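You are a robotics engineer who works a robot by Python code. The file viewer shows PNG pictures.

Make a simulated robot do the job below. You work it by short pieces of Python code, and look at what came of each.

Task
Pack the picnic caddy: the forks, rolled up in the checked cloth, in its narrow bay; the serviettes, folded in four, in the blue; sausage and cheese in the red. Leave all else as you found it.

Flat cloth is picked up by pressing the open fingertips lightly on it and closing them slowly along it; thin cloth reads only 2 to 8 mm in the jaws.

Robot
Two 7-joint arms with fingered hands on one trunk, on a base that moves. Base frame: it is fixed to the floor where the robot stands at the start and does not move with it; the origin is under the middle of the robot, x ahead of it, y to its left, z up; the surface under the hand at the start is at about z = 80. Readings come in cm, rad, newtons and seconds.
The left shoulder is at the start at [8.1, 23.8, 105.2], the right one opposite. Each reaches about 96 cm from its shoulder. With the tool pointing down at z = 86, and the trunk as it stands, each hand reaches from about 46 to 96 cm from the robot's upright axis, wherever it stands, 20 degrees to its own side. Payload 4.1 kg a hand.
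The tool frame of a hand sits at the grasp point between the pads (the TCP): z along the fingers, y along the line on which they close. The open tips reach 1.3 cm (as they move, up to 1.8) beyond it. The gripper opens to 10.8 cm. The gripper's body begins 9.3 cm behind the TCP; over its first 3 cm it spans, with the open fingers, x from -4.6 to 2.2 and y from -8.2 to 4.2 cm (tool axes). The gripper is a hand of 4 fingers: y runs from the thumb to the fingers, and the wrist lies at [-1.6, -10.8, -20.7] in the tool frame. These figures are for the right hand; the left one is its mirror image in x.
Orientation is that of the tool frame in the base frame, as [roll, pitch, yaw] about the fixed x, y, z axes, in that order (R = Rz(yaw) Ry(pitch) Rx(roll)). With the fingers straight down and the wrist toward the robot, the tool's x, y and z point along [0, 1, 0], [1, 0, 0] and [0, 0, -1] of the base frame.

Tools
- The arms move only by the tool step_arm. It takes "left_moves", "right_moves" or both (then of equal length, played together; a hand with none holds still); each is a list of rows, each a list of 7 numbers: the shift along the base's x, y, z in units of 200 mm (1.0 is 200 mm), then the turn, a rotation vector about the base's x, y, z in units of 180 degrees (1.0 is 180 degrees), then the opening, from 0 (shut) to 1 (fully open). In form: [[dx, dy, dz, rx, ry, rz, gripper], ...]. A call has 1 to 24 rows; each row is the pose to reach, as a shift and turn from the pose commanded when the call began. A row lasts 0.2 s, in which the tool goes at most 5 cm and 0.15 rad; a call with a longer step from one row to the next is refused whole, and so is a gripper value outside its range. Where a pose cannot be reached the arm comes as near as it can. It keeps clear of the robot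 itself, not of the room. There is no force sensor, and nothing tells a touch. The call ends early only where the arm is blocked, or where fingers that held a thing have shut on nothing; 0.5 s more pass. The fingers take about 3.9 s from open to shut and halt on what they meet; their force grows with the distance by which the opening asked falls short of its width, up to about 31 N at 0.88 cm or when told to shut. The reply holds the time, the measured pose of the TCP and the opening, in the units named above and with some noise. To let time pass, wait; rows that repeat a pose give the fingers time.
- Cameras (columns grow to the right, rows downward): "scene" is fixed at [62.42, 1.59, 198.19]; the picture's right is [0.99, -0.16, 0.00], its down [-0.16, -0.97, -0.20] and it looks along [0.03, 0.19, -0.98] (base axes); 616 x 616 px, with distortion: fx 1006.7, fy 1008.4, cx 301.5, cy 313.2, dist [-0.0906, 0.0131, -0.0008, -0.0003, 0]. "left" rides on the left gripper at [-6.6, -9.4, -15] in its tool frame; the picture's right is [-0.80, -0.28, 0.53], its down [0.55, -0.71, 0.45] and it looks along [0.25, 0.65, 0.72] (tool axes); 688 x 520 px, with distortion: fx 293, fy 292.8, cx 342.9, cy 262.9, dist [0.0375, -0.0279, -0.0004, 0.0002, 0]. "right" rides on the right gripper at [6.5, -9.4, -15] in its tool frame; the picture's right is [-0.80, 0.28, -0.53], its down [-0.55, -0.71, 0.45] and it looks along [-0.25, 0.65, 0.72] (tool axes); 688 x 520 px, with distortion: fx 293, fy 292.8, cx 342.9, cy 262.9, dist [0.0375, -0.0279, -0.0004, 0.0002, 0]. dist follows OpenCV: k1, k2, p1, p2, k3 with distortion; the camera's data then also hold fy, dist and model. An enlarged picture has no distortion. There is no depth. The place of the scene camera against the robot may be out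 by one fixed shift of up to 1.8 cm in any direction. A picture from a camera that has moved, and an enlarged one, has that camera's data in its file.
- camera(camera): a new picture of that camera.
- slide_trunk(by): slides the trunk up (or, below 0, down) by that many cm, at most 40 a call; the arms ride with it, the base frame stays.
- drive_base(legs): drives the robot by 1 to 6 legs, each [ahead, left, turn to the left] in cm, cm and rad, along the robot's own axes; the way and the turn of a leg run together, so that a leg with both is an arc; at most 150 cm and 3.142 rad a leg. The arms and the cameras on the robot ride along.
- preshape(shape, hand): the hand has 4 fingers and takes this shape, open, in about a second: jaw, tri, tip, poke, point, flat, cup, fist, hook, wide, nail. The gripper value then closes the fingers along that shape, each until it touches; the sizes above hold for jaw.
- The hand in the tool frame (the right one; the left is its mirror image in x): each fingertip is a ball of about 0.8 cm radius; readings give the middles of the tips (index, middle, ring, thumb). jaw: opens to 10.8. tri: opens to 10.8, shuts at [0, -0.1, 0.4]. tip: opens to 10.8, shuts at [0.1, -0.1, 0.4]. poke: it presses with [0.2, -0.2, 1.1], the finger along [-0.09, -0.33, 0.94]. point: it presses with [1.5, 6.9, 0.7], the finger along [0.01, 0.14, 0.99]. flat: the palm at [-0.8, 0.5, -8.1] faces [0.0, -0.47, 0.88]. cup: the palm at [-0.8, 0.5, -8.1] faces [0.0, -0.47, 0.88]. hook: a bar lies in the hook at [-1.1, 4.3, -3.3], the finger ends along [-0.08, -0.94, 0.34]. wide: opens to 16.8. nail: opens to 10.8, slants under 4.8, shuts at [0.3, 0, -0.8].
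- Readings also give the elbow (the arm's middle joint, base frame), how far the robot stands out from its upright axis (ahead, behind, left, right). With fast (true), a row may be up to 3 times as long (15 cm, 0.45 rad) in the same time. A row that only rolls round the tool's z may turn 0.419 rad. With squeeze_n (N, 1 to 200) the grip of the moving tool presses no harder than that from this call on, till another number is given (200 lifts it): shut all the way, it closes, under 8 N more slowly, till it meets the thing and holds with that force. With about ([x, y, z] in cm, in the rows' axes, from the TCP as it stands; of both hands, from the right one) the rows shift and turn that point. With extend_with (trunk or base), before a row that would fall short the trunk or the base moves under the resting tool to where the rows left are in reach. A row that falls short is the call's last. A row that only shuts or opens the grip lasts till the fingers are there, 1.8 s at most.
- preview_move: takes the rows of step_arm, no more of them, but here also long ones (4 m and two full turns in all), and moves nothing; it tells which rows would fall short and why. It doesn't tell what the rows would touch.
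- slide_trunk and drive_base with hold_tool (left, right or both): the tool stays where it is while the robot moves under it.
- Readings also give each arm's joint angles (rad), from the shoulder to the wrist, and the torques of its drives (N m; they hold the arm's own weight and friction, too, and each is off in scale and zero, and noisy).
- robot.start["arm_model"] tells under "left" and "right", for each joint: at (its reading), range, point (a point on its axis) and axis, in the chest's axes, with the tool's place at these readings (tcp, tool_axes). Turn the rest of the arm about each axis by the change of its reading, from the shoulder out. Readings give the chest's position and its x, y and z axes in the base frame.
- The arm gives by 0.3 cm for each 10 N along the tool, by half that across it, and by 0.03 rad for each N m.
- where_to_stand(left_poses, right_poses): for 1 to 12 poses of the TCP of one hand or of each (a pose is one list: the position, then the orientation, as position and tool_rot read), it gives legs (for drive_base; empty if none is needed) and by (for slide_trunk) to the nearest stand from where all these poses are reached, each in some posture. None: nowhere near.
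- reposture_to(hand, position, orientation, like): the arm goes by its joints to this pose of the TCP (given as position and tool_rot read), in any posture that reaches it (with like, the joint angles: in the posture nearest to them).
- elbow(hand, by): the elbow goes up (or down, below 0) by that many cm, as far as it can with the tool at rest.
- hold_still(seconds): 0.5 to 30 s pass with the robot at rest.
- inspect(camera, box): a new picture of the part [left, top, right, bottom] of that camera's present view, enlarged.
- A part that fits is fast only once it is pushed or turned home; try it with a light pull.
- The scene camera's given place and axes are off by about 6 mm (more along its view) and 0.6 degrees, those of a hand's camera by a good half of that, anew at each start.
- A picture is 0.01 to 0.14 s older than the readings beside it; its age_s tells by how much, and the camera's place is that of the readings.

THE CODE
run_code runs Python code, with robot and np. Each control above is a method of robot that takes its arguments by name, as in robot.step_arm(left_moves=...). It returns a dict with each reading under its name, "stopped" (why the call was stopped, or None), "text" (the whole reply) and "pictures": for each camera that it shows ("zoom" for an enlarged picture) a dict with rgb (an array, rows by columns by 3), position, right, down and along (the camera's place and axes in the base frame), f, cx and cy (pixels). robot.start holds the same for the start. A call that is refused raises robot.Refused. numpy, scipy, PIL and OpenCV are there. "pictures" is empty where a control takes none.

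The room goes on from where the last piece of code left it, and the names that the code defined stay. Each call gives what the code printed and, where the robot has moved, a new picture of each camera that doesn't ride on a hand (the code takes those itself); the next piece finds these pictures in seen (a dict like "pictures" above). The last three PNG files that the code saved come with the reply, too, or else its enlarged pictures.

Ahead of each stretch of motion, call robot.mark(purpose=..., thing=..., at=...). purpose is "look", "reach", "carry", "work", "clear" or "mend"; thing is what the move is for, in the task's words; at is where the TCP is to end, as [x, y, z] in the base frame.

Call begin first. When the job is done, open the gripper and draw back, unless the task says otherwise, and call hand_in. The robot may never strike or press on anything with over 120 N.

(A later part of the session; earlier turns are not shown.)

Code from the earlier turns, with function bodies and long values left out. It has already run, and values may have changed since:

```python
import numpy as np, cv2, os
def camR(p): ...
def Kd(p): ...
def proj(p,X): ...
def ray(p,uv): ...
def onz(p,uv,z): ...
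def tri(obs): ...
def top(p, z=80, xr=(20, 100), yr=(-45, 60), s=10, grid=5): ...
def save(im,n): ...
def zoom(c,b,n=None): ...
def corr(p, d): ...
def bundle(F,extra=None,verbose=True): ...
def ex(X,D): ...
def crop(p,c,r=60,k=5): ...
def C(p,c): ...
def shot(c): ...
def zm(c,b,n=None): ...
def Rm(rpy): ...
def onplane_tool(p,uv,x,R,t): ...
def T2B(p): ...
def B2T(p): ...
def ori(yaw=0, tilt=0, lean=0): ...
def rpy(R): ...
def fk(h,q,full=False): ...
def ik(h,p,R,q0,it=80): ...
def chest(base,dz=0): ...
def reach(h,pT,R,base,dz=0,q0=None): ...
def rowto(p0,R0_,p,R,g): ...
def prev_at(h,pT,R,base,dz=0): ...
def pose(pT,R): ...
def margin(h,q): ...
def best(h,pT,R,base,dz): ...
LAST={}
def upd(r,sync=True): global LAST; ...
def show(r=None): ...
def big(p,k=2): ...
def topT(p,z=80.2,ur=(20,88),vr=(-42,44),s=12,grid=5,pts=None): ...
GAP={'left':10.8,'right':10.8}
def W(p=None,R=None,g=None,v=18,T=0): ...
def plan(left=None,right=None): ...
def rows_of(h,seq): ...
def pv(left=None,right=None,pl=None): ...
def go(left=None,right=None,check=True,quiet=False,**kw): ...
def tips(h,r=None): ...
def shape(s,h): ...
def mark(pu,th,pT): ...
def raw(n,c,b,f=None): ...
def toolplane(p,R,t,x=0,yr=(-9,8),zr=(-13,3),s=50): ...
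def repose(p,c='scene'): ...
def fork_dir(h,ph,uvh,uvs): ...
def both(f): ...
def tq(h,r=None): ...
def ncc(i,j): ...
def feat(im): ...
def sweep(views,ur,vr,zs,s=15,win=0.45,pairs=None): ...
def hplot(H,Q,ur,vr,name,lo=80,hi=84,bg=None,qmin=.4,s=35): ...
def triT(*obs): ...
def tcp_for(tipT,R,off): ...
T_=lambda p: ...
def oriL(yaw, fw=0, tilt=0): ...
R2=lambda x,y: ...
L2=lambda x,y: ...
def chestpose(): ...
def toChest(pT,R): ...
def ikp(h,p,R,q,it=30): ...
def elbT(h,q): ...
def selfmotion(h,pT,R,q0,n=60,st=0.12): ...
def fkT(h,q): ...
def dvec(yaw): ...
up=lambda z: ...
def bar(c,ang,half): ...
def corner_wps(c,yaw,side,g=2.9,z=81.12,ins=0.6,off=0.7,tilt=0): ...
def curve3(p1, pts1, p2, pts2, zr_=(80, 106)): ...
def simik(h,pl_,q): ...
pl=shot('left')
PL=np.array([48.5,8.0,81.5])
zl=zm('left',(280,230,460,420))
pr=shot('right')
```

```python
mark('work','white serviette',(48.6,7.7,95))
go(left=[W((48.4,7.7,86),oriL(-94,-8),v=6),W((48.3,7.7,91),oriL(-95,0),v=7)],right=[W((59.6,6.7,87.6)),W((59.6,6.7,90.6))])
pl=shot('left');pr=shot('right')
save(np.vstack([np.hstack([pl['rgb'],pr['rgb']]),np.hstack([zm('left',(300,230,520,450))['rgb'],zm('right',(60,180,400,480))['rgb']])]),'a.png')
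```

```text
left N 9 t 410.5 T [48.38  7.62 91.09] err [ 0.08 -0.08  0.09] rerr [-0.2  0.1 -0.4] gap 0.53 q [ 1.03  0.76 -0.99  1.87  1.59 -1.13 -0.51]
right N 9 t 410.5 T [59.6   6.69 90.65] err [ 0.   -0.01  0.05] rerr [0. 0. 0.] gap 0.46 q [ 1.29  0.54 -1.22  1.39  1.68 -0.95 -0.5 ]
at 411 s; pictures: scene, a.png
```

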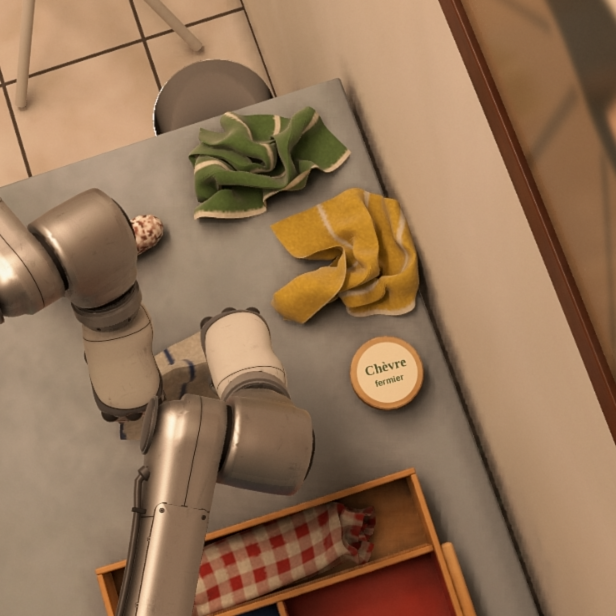

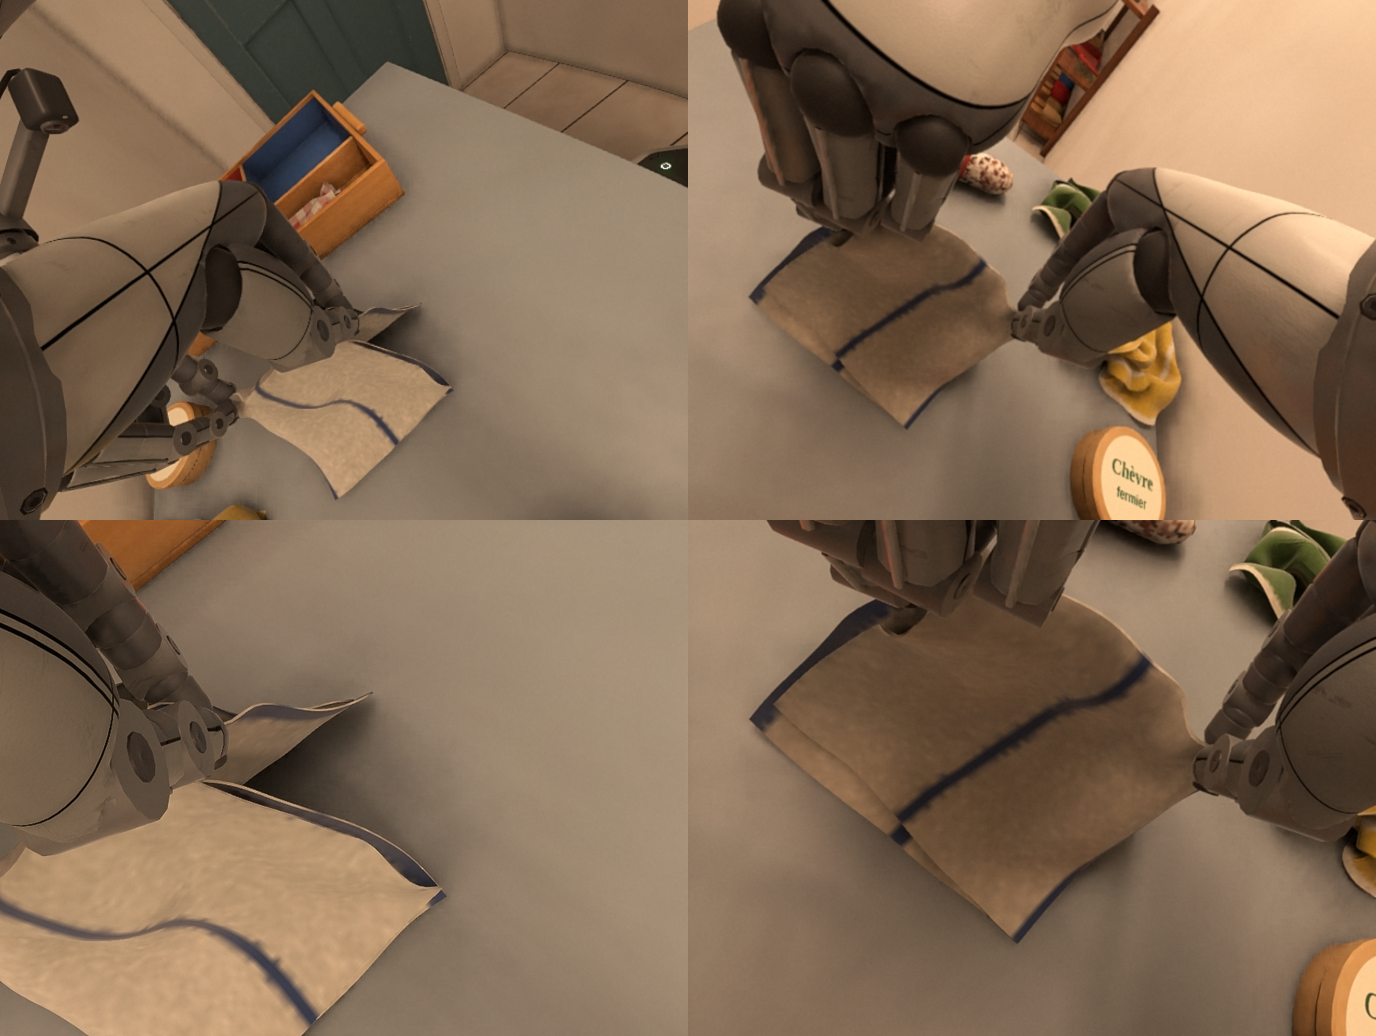

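```python
def pair(u,v,z,yaw=-1,sp=11.8,tl=0,tr=0,vv=12,**k):
    d=dvec(yaw);c=np.array([u,v,z])
    return W(c-d*sp/2,ori(yaw-90,tl),v=vv,**k),W(c+d*sp/2,ori(yaw+90,tr),v=vv,**k)
def pairs(lst): 
    L,R=zip(*lst);return dict(left=list(L),right=list(R))
ww=pairs([pair(53,6,97,-4,11.6),pair(49,-4,101,-2),pair(46.4,-14,100),pair(46.4,-18,96.5),pair(46.4,-23,95),pair(46.4,-28,91),pair(46.4,-31,88.5),pair(46.4,-31.5,84.5)])
pl_=plan(**ww);print(np.hstack([simik('left',pl_,np.array(LAST['left_joint angles']))[::3],simik('right',pl_,np.array(LAST['right_joint angles']))[::3]]).round(2))
print(pv(pl=pl_))
```

```text
[[ 1.05  0.77 -0.98  1.88  1.59 -1.14 -0.49  1.31  0.55 -1.2   1.39  1.7  -0.97 -0.5 ]
 [ 1.12  0.78 -0.95  1.95  1.61 -1.17 -0.36  1.36  0.63 -1.17  1.49  1.74 -1.02 -0.46]
 [ 1.2   0.68 -0.98  2.    1.53 -1.17 -0.15  1.34  0.8  -1.12  1.66  1.8  -1.06 -0.48]
 [ 1.26  0.54 -1.04  1.98  1.42 -1.15  0.01  1.28  0.96 -1.08  1.76  1.87 -1.08 -0.56]
 [ 1.29  0.39 -1.09  1.9   1.32 -1.14  0.11  1.2   1.09 -1.05  1.81  1.93 -1.1  -0.67]
 [ 1.29  0.24 -1.16  1.74  1.25 -1.08  0.09  1.11  1.15 -1.04  1.76  1.97 -1.1  -0.83]
 [ 1.31  0.08 -1.21  1.53  1.22 -1.03  0.05  1.03  1.19 -1.02  1.67  2.02 -1.13 -1.  ]
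 [ 1.3  -0.08 -1.25  1.29  1.21 -0.94 -0.03  0.95  1.19 -1.02  1.56  2.04 -1.14 -1.17]]
(True, 24, 'every row is in reach\nleft fingertips at the last pose, as now bent (base frame): [[45.3, -25.1, 84.2], [46.1, -23.8, 90.8], [47.9, -23.4, 91.6], [45.1, -24.1, 84.4]]\nright fingertips at the last pose, as now bent (base frame): [[56.6, -21.9, 84.2], [57.9, -22.6, 90.8], [59.6, -22.4, 91.6], [56.9, -23.2, 84.3]]')
at 411 s; pictures: scene
```

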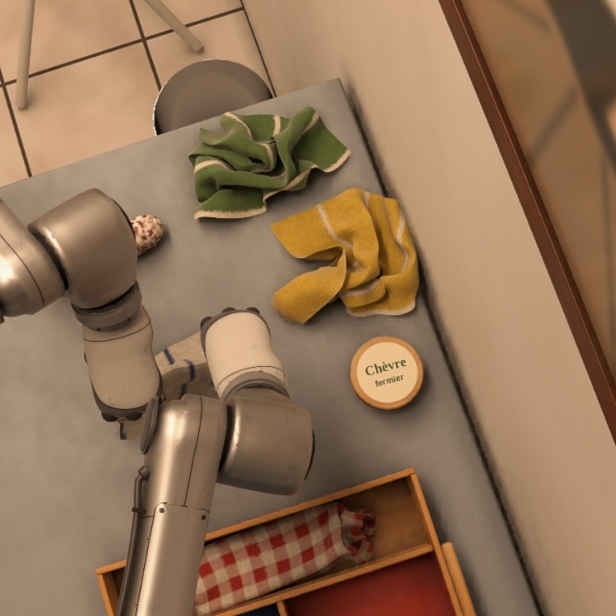

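```python
mark('carry','white serviette',(40.5,-31.5,84.5))
go(**pairs([pair(53.3,6.3,97,-4,11.6,vv=13),pair(49.5,-3,101,-2,vv=14),pair(46.4,-14,100,vv=14)]))
pl=shot('left');pr=shot('right')
save(big(pl),'a.png');save(big(pr),'b.png')
save(np.hstack([topT(pl,86.35,(34,60),(-40,-8),20,2),topT(pr,86.35,(34,60),(-40,-8),20,2)]),'c.png')
```

```text
left N 12 t 414.3 T [ 40.55 -13.99 100.05] err [ 0.05 -0.09  0.05] rerr [-0.1  0.2 -0.2] gap 0.53 q [ 1.3   0.4  -1.09  1.92  1.33 -1.14  0.11]
right N 12 t 414.3 T [ 52.26 -14.14  99.99] err [-0.04 -0.04 -0.01] rerr [-0.1  0.   0.1] gap 0.44 q [ 1.22  1.1  -1.06  1.83  1.94 -1.09 -0.66]
at 415 s; pictures: scene, a.png, b.png, c.png
```

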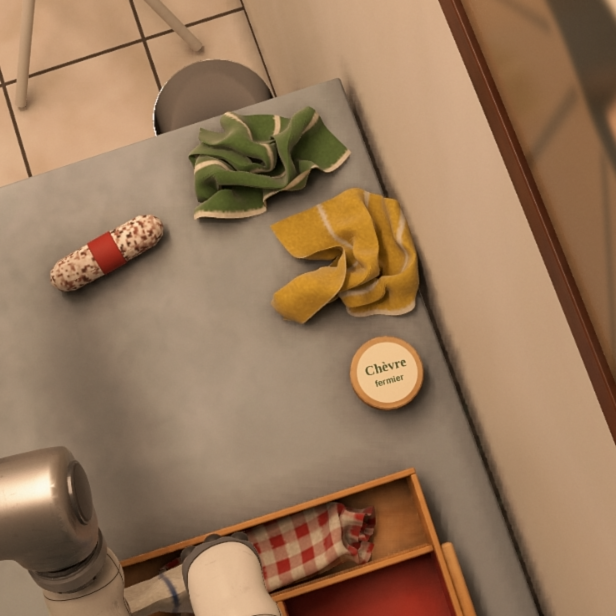

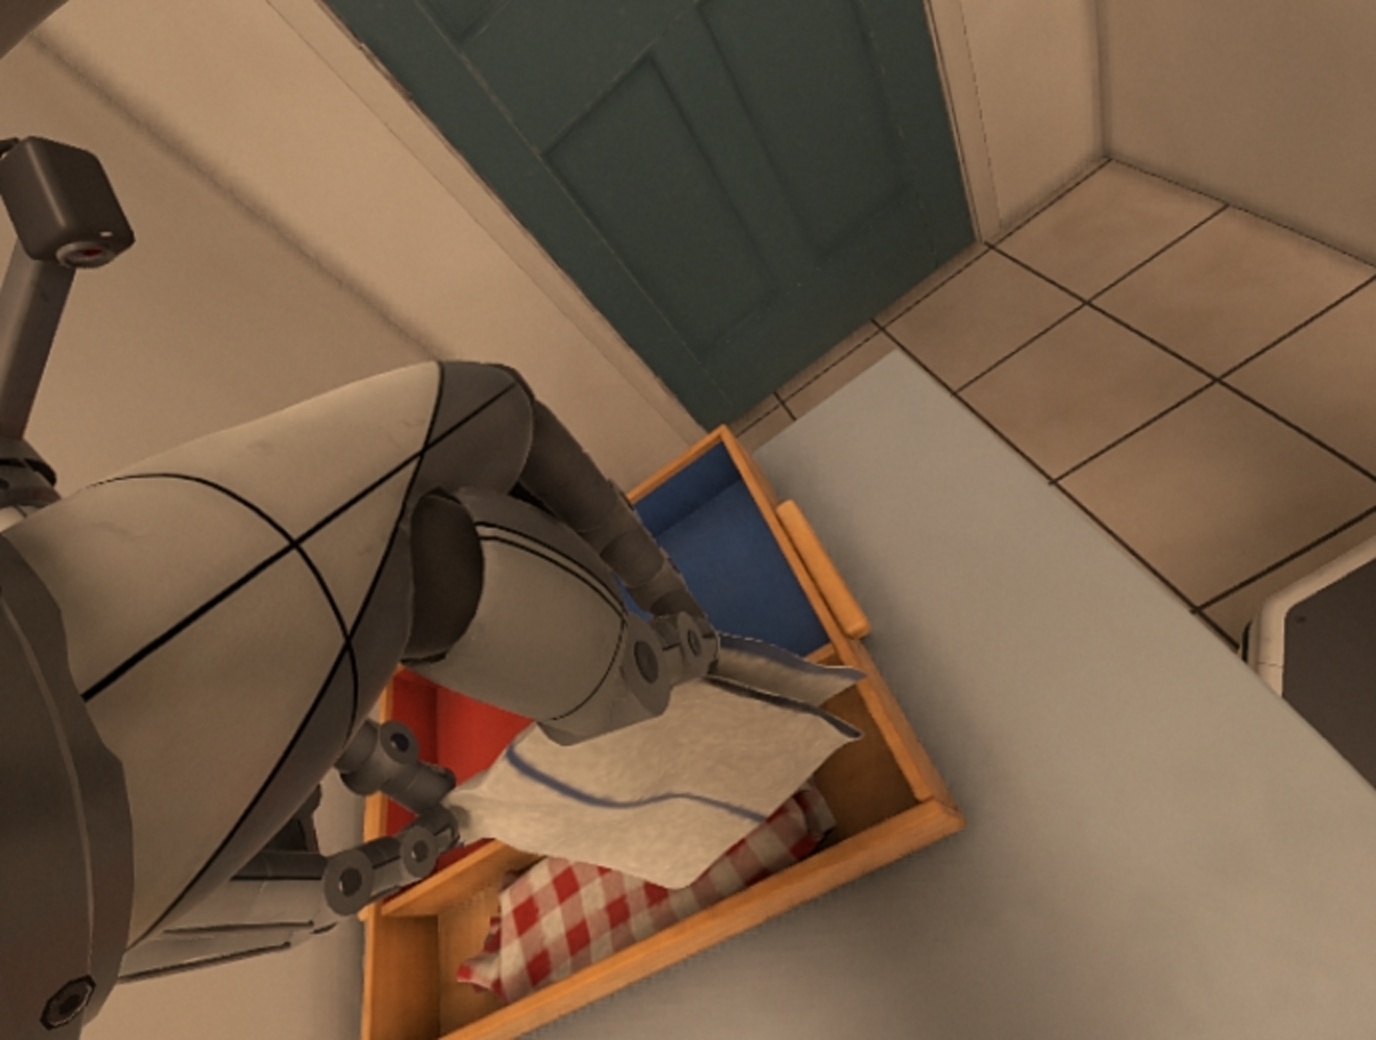

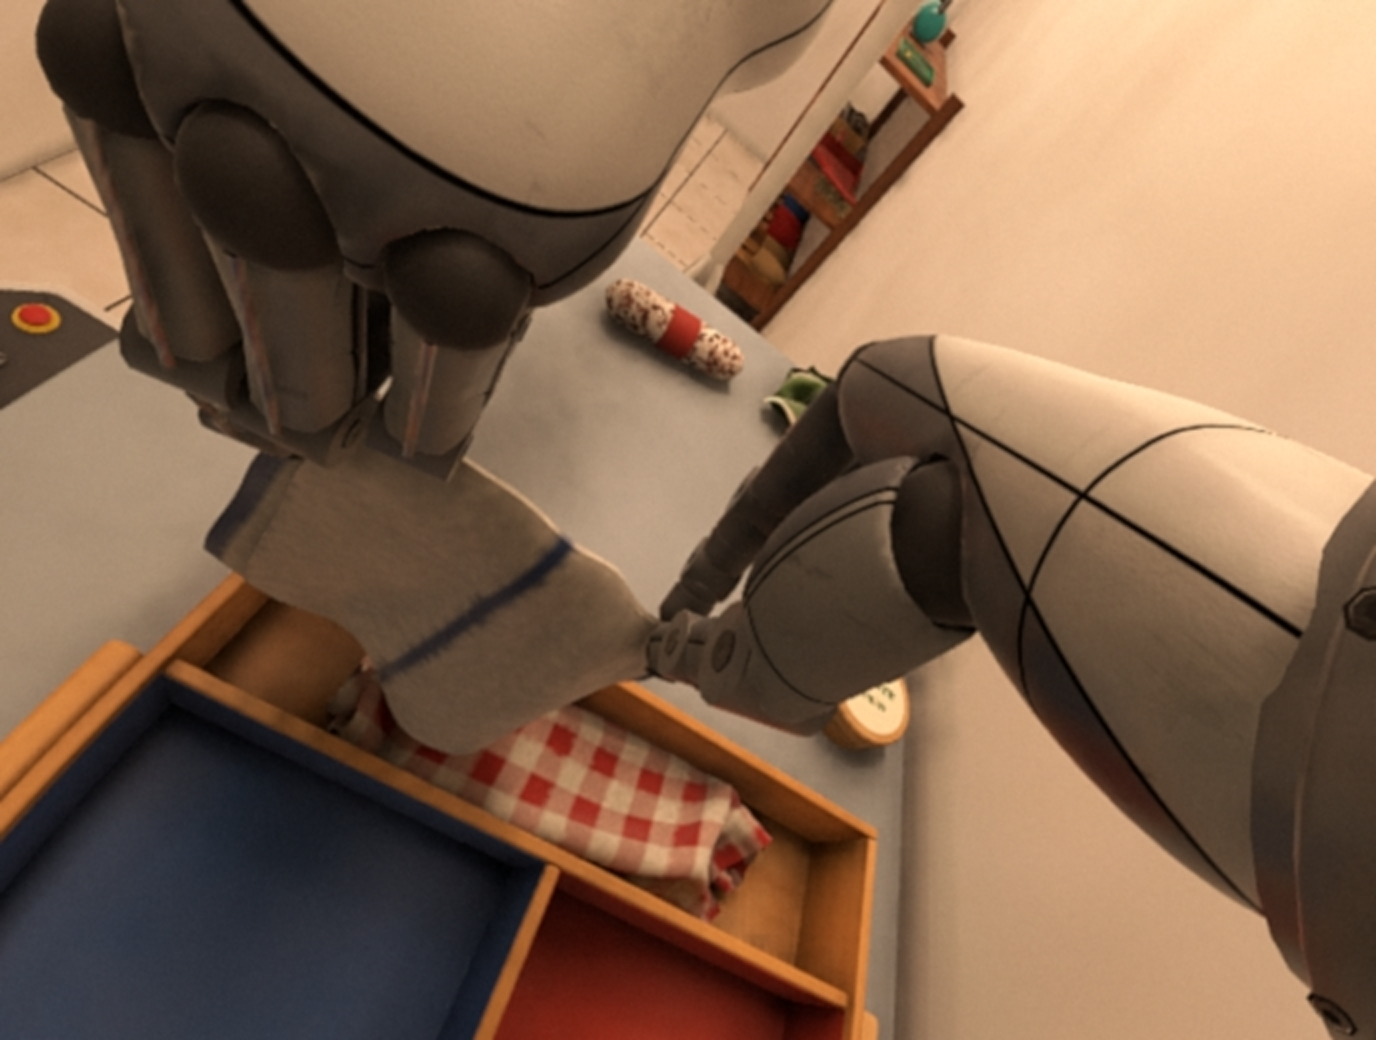

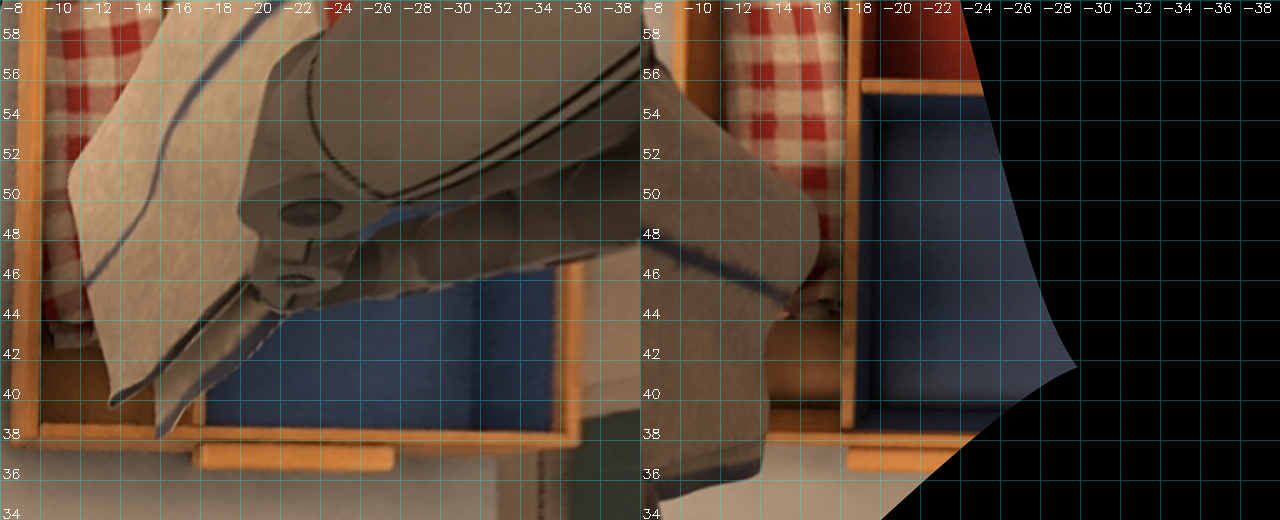

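```python
print(triT((pl,(865/2,675/2)),(pr,(205/2,547/2))))
for z in (86,87,88): print(z,B2T(onz(pl,(680/2,888/2),z)).round(1),B2T(onz(pr,(455/2,753/2),z)).round(1),B2T(onz(pl,(861/2,736/2),z)).round(1))
```

```text
(array([ 37.54, -14.78,  89.19]), [0.21, 0.21])
86 [ 51.4 -11.5  86. ] [ 49.6 -16.7  86. ] [ 39.8 -13.5  86. ]
87 [ 50.8 -11.2  87. ] [ 49.5 -16.9  87. ] [ 39.6 -13.2  87. ]
88 [ 50.2 -11.   88. ] [ 49.3 -17.1  88. ] [ 39.4 -12.9  88. ]
at 415 s; pictures: none, as the robot has not moved
```

```python
def lay(pts,uL=41.2,uR=52.9,vv=9):
    L=[];R=[]
    for v,z,dv,dz in pts:
        R.append(W((uR,v,z),ori(89),v=vv));L.append(W((uL,v+dv,z+dz),ori(-91),v=vv))
    return dict(left=L,right=R)
go(**lay([(-14.6,97.3,0,-2),(-21.5,95.7,.5,-1.9),(-26,92.6,1.2,-1.5),(-29.6,89.6,1.8,-.9),(-31.9,87.6,2,-.4)]))
pl=shot('left');pr=shot('right')
save(big(pl),'a.png');save(big(pr),'b.png')
```

```text
left N 15 t 419.1 T [ 41.3  -29.96  87.22] err [ 0.1  -0.06  0.02] rerr [ 0.1  0.2 -0.4] gap 0.53 q [ 1.32 -0.04 -1.31  1.32  1.26 -0.89 -0.03]
right N 15 t 419.1 T [ 52.85 -31.93  87.6 ] err [-0.05 -0.03  0.  ] rerr [ 0.1 -0.   0.1] gap 0.38 q [ 0.95  1.19 -1.02  1.53  2.05 -1.15 -1.2 ]
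at 419 s; pictures: scene, a.png, b.png
```

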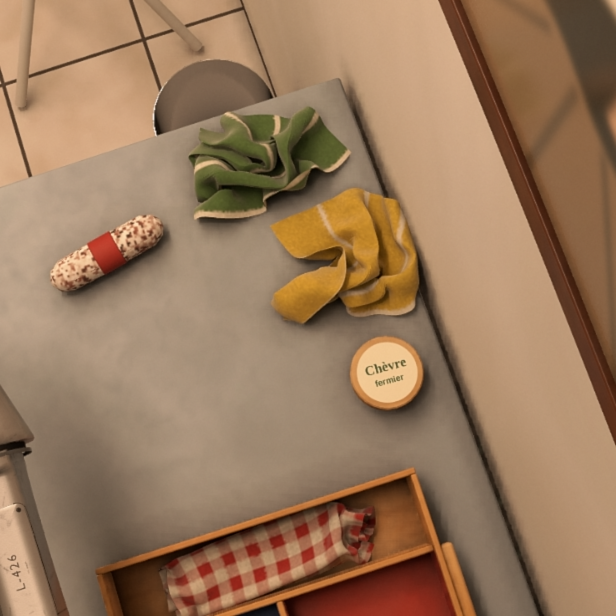

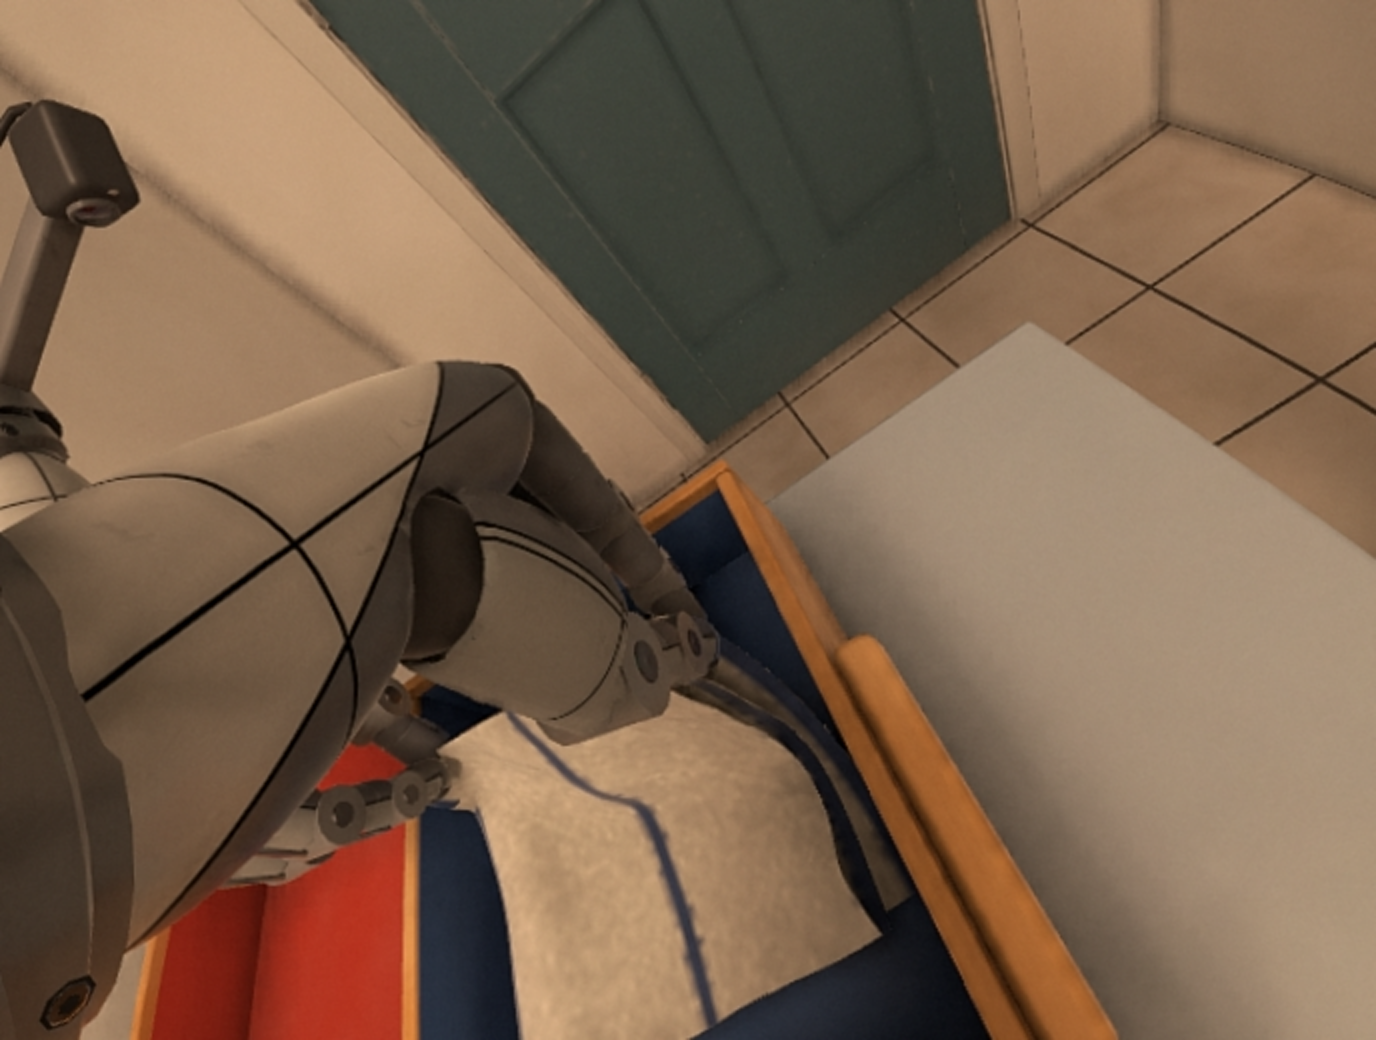

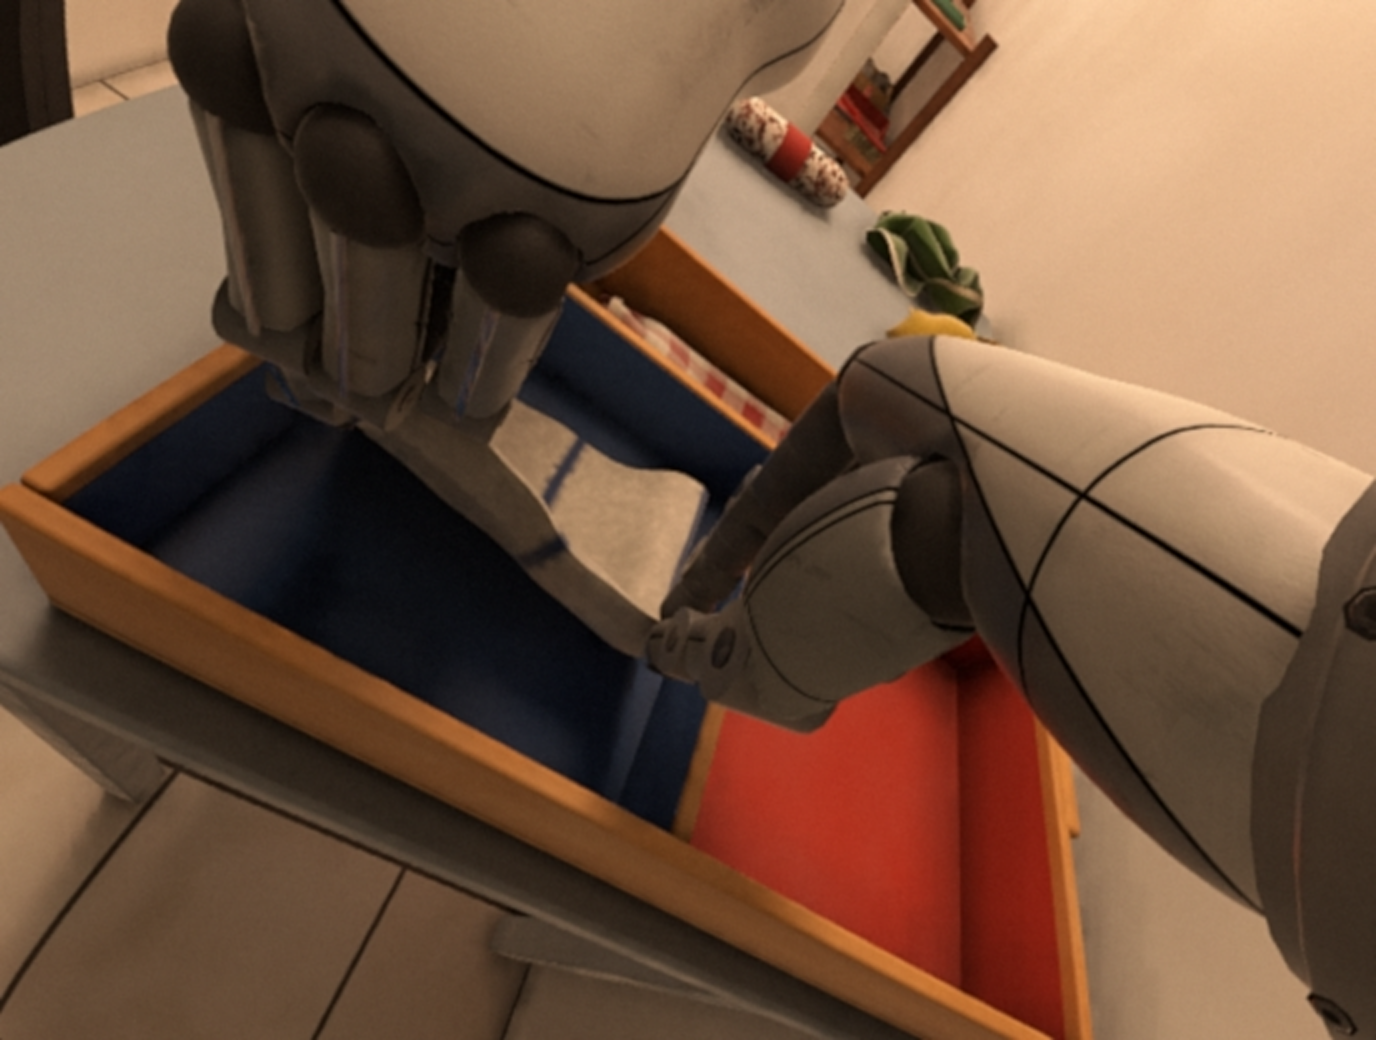

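```python
for q in ((882,932),(912,895),(712,1022)): print(B2T(onz(pl,(q[0]/2,q[1]/2),81.1)).round(1))
print(triT((pl,(712/2,1022/2)),(pr,(581/2,441/2))),B2T(onz(pr,(708/2,490/2),81.5)).round(1))
```

```text
[ 41.3 -21.9  81.1]
[ 40.  -22.4  81.1]
[ 47.7 -21.7  81.1]
(array([ 47.27, -21.69,  81.6 ]), [0.11, 0.11]) [ 54.1 -19.4  81.5]
at 419 s; pictures: none, as the robot has not moved
```

```python
go(left=[W((41.2,-29.6,84.9),v=5),W((41.2,-29.9,84.9),None,1.9,T=1.0),W((41.2,-29.7,89.5),None,2.2,v=9),W((42,-24,95),ori(-80),2.6)],
   right=[W((52.8,-31.2,85.3),v=5),W((52.8,-31.0,85.4),None,1.7,T=1.0),W((52.8,-30.6,90),None,2.2,v=9),W((54.5,-27,96),ori(75),2.6)])
pl=shot('left');pr=shot('right')
save(big(pl),'a.png');save(big(pr),'b.png')
```

```text
time: 422.6
left_position: [45.69, -22.6, 86.63]
left_tool_rot: [-3.14, 0.005, 0.147]
left_finger_gap: 0.53
left_shape: tip
left_fingertips: [[-0.12, 0.77, 0.24], [0.85, -0.35, -6.28], [2.69, -0.44, -7.1], [-0.27, -0.11, 0.07]]
left_joint angles: [1.333, -0.037, -1.335, 1.314, 1.274, -0.864, -0.021]
left_joint torques: [21.45, 1.67, 9.58, 2.96, -0.93, 0.8, 0.09]
left_elbow: [30.6, 19.4, 110.7]
right_position: [57.32, -22.18, 87.15]
right_tool_rot: [-3.142, -0.002, -2.988]
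right_finger_gap: 0.0
right_shape: tip
right_fingertips: [[0.12, 0.68, 0.49], [-0.97, -0.45, -5.77], [-2.77, -0.68, -6.61], [0.2, -0.62, 0.31]]
right_joint angles: [0.946, 1.182, -1.021, 1.539, 2.04, -1.14, -1.187]
right_joint torques: [26.72, 20.24, 17.18, -0.95, 0.13, 0.6, -0.21]
right_elbow: [30.0, -46.9, 116.5]
left joints allow a turn about the tool's z of: [0.524, -1.396]
right joints allow a turn about the tool's z of: [1.396, -2.269]
trunk travel left (down, up): [-71.6, 22.4]
robot x, y, heading: [-10.26, 1.27, 0.178]
stands out: [68.0, 29.0, 32.0, 62.0]
chest position: [-9.65, 0.87, 120.89]
chest axes: [[0.9842, 0.1768, -0.0047], [-0.1768, 0.9842, 0.0027], [0.0051, -0.0018, 1.0]]
stopped in row 1 (right hand): the held thing left the tool; the commanded pose is now the measured one
Traceback (most recent call last):
  File "code151", line 1, in <module>
    go(left=[W((41.2,-29.6,84.9),v=5),W((41.2,-29.9,84.9),None,1.9,T=1.0),W((41.2,-29.7,89.5),None,2.2,v=9),W((42,-24,95),ori(-80),2.6)],
    ~~^^^^^^^^^^^^^^^^^^^^^^^^^^^^^^^^^^^^^^^^^^^^^^^^^^^^^^^^^^^^^^^^^^^^^^^^^^^^^^^^^^^^^^^^^^^^^^^^^^^^^^^^^^^^^^^^^^^^^^^^^^^^^^^^^^^
  File "code18", line 54, in go
    upd(r);print(r['text']);raise RuntimeError('stopped: '+str(r['stopped']))
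                            ^^^^^^^^^^^^^^^^^^^^^^^^^^^^^^^^^^^^^^^^^^^^^^^^^
RuntimeError: stopped: stopped in row 1 (right hand): the held thing left the tool; the commanded pose is now the measured one
at 423 s; pictures: scene
```

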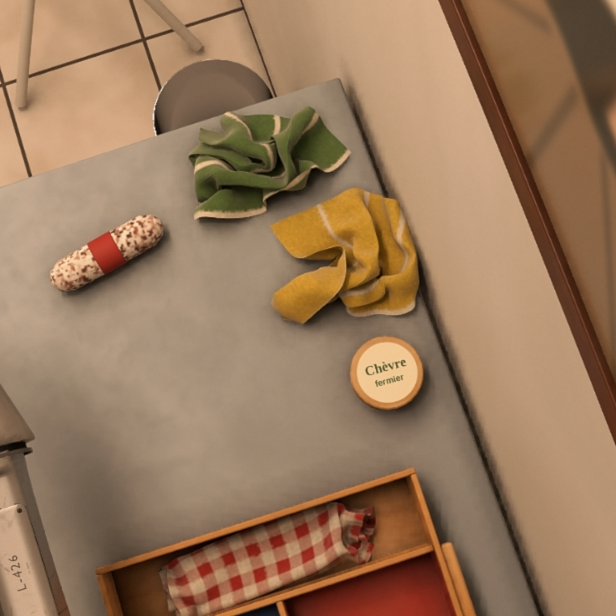

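```python
GAP['left']=0;GAP['right']=0;show()
pl=shot('left');pr=shot('right')
save(big(pl),'a.png');save(big(pr),'b.png')
```

```text
t 422.6 stopped stopped in row 1 (right hand): the held thing left the tool; the commanded pose is now the measured one base [-10.26, 1.27, 0.178] chest z 120.89
left T [ 41.24 -29.95  86.63] rot [-3.14, 0.005, 0.147] gap 0.53 q [ 1.33 -0.04 -1.33  1.31  1.27 -0.86 -0.02] elbow [ 33.  14. 111.]
right T [ 52.78 -31.49  87.15] rot [-3.142, -0.002, -2.988] gap 0.0 q [ 0.95  1.18 -1.02  1.54  2.04 -1.14 -1.19] elbow [ 22. -51. 116.]
at 423 s; pictures: a.png, b.png
```

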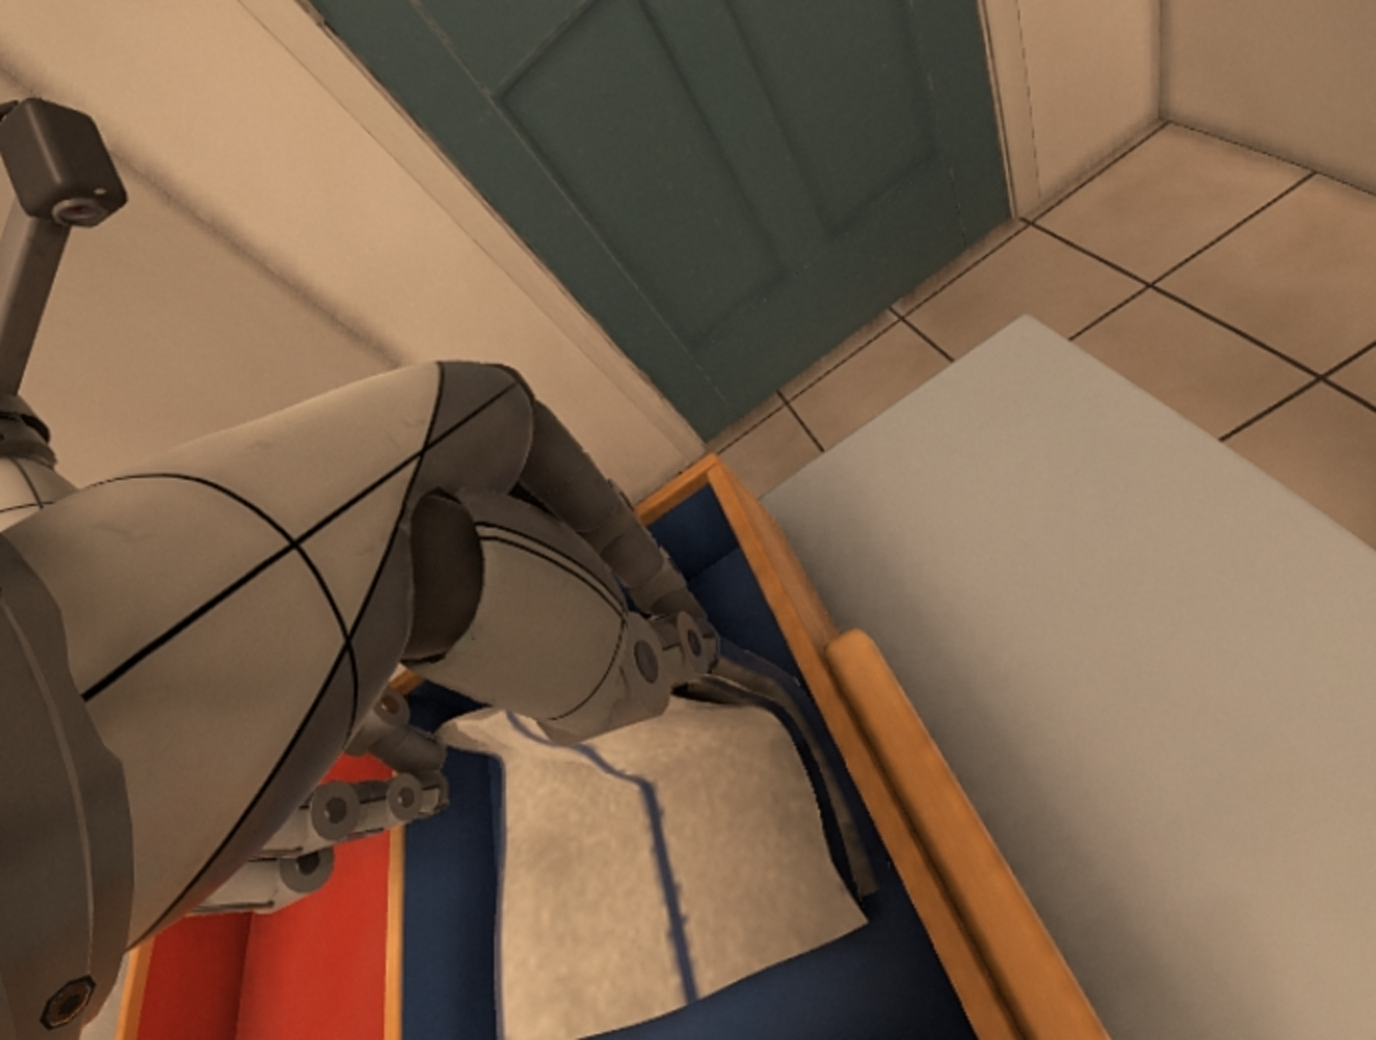

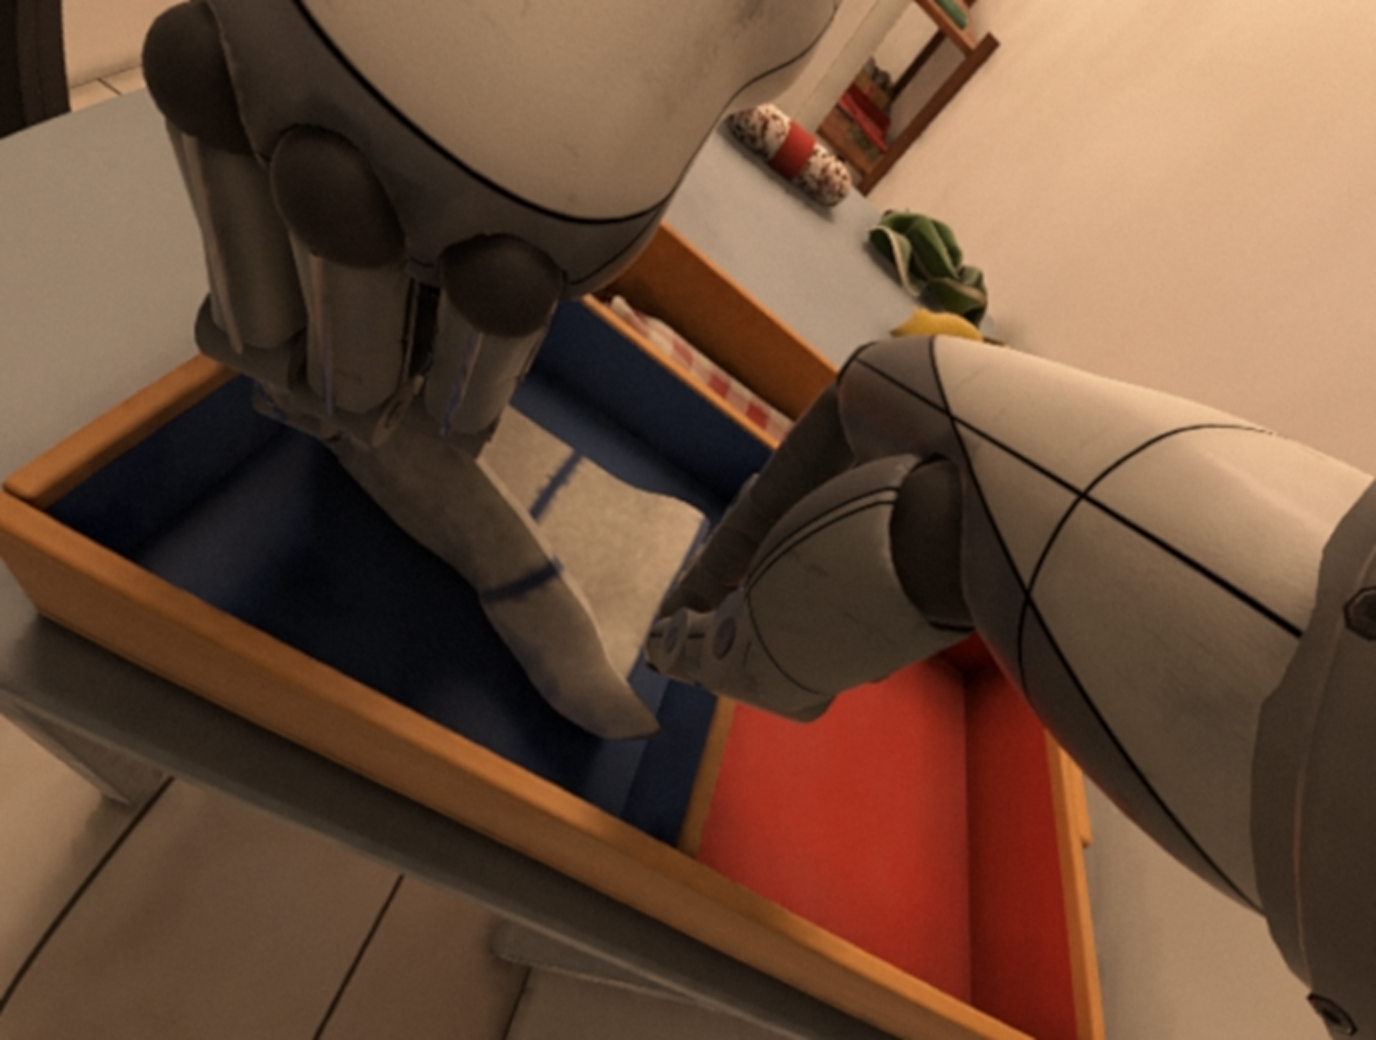

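```python
mark('clear','white serviette',(43,-20,96))
go(left=[W((41.3,-29.8,84.9),v=5),W((41.3,-30.4,84.9),None,2.0,T=1.0),W((41.3,-30.2,89.8),None,2.2,v=9),W((43,-20,96),ori(-75),2.6)],
   right=[W((52.9,-31.3,89),None,0.8,v=5),W((53.5,-31,91),None,2.2),W((54,-30,93),ori(85),2.6),W((56,-27,97),ori(72),2.6)])
pl=shot('left');pr=shot('right')
save(big(pl),'a.png');save(big(pr),'b.png')
```

```text
left N 14 t 427.0 T [ 43.02 -19.94  96.05] err [0.02 0.06 0.05] rerr [ 0.   0.  -0.1] gap 2.45 q [ 1.54  0.33 -1.48  1.77  1.15 -0.8   0.6 ]
right N 14 t 427.0 T [ 56.02 -26.96  97.02] err [0.02 0.04 0.02] rerr [-0.3 -0.2  0. ] gap 2.64 q [ 1.09  1.24 -1.03  1.7   1.92 -1.02 -0.68]
at 427 s; pictures: scene, a.png, b.png
```

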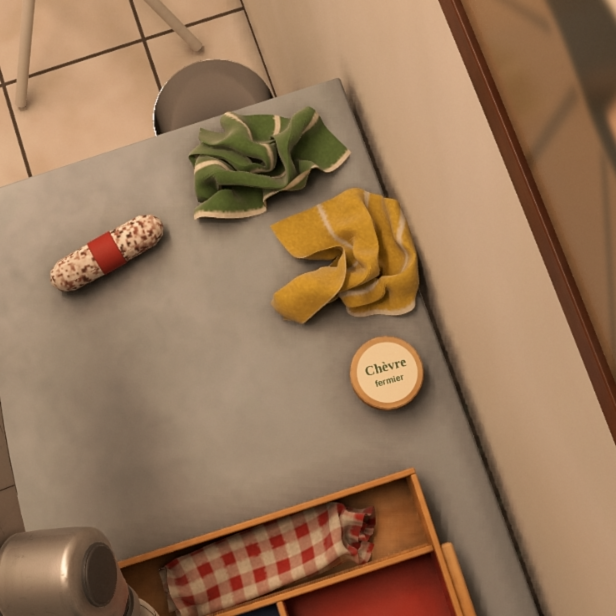

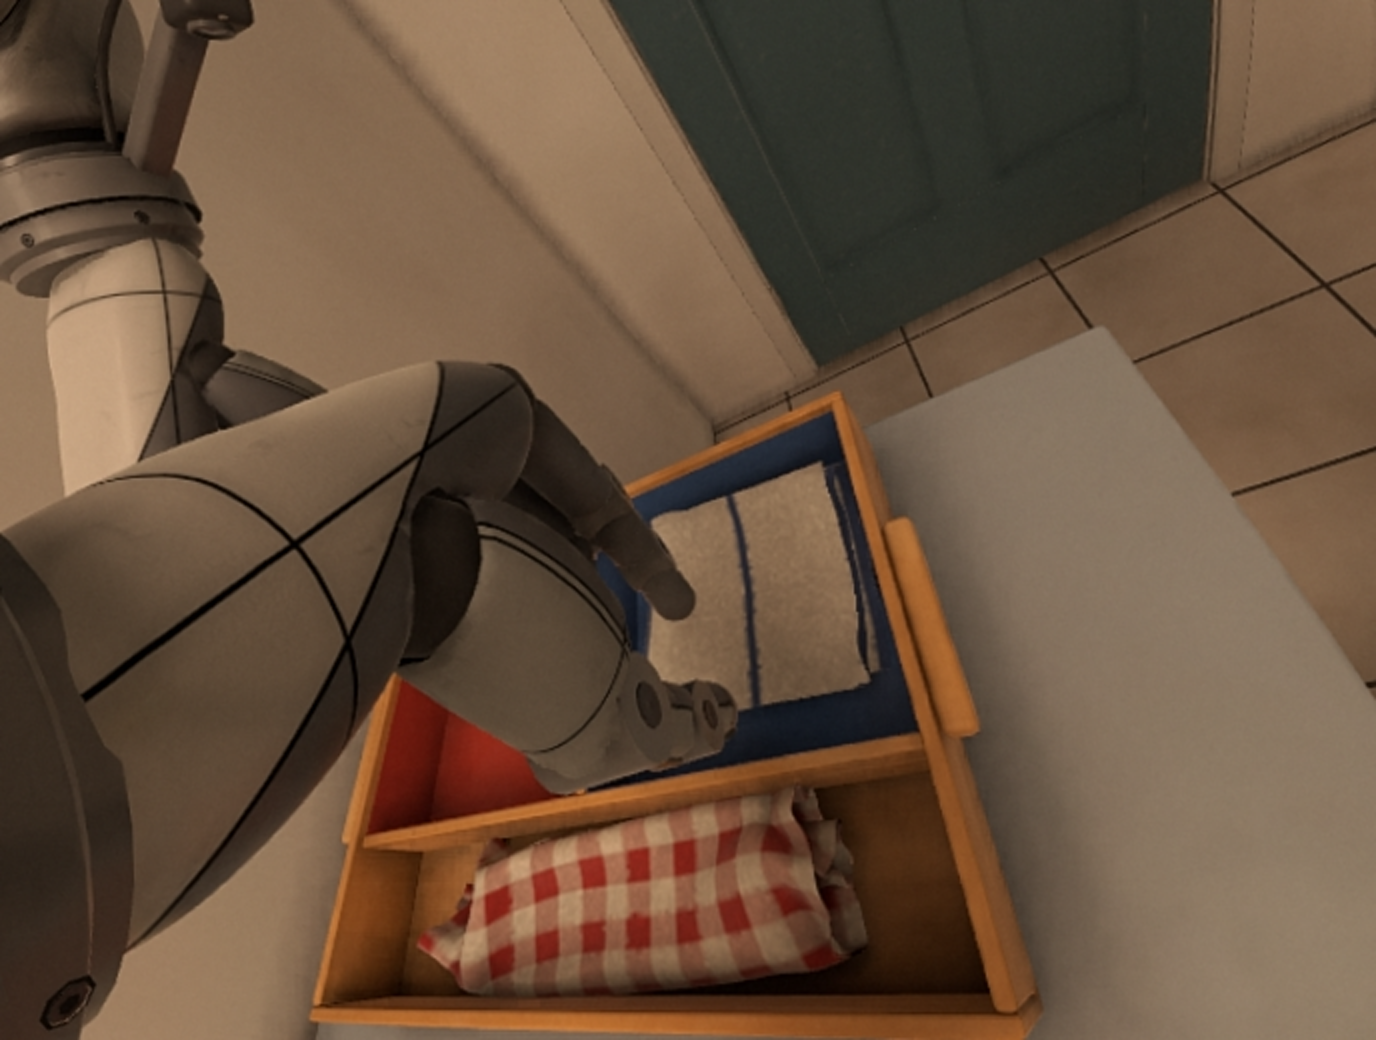

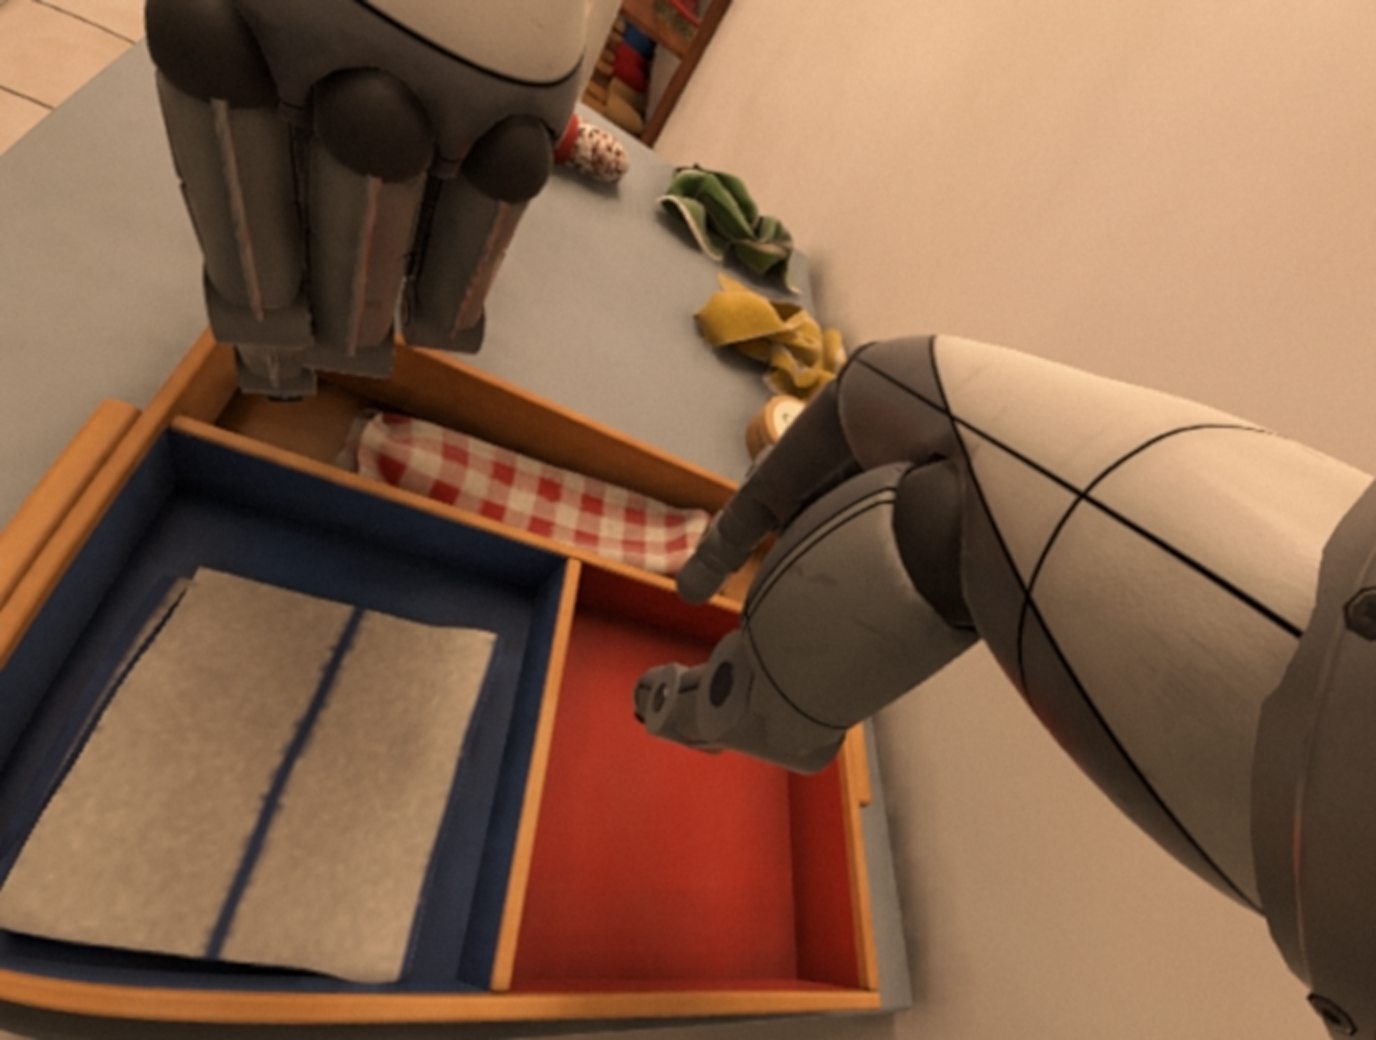

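```python
WH=(pl,pr)
zsY=zm('scene',(260,175,430,335));zsG=zm('scene',(180,90,360,235))
zrY=zm('right',(320,70,440,205))
save(topT(zsY,80.3,(62,86),(4,28),42,1),'a.png');save(topT(zsG,80.3,(58,84),(20,42),42,1),'b.png');save(big(zrY),'c.png')
save(topT(pr,81.5,(36,58),(-38,-16),25,1),'d.png') if False else None
print([B2T(onz(pr,(x/2,y/2),81.5)).round(1).tolist() for x,y in ((200,569),(497,633),(400,980),(0,925))])
```

```text
[[40.9, -22.4, 81.5], [53.8, -22.2, 81.5], [53.1, -36.8, 81.5], [40.2, -35.7, 81.5]]
at 427 s; pictures: a.png, b.png, c.png
```

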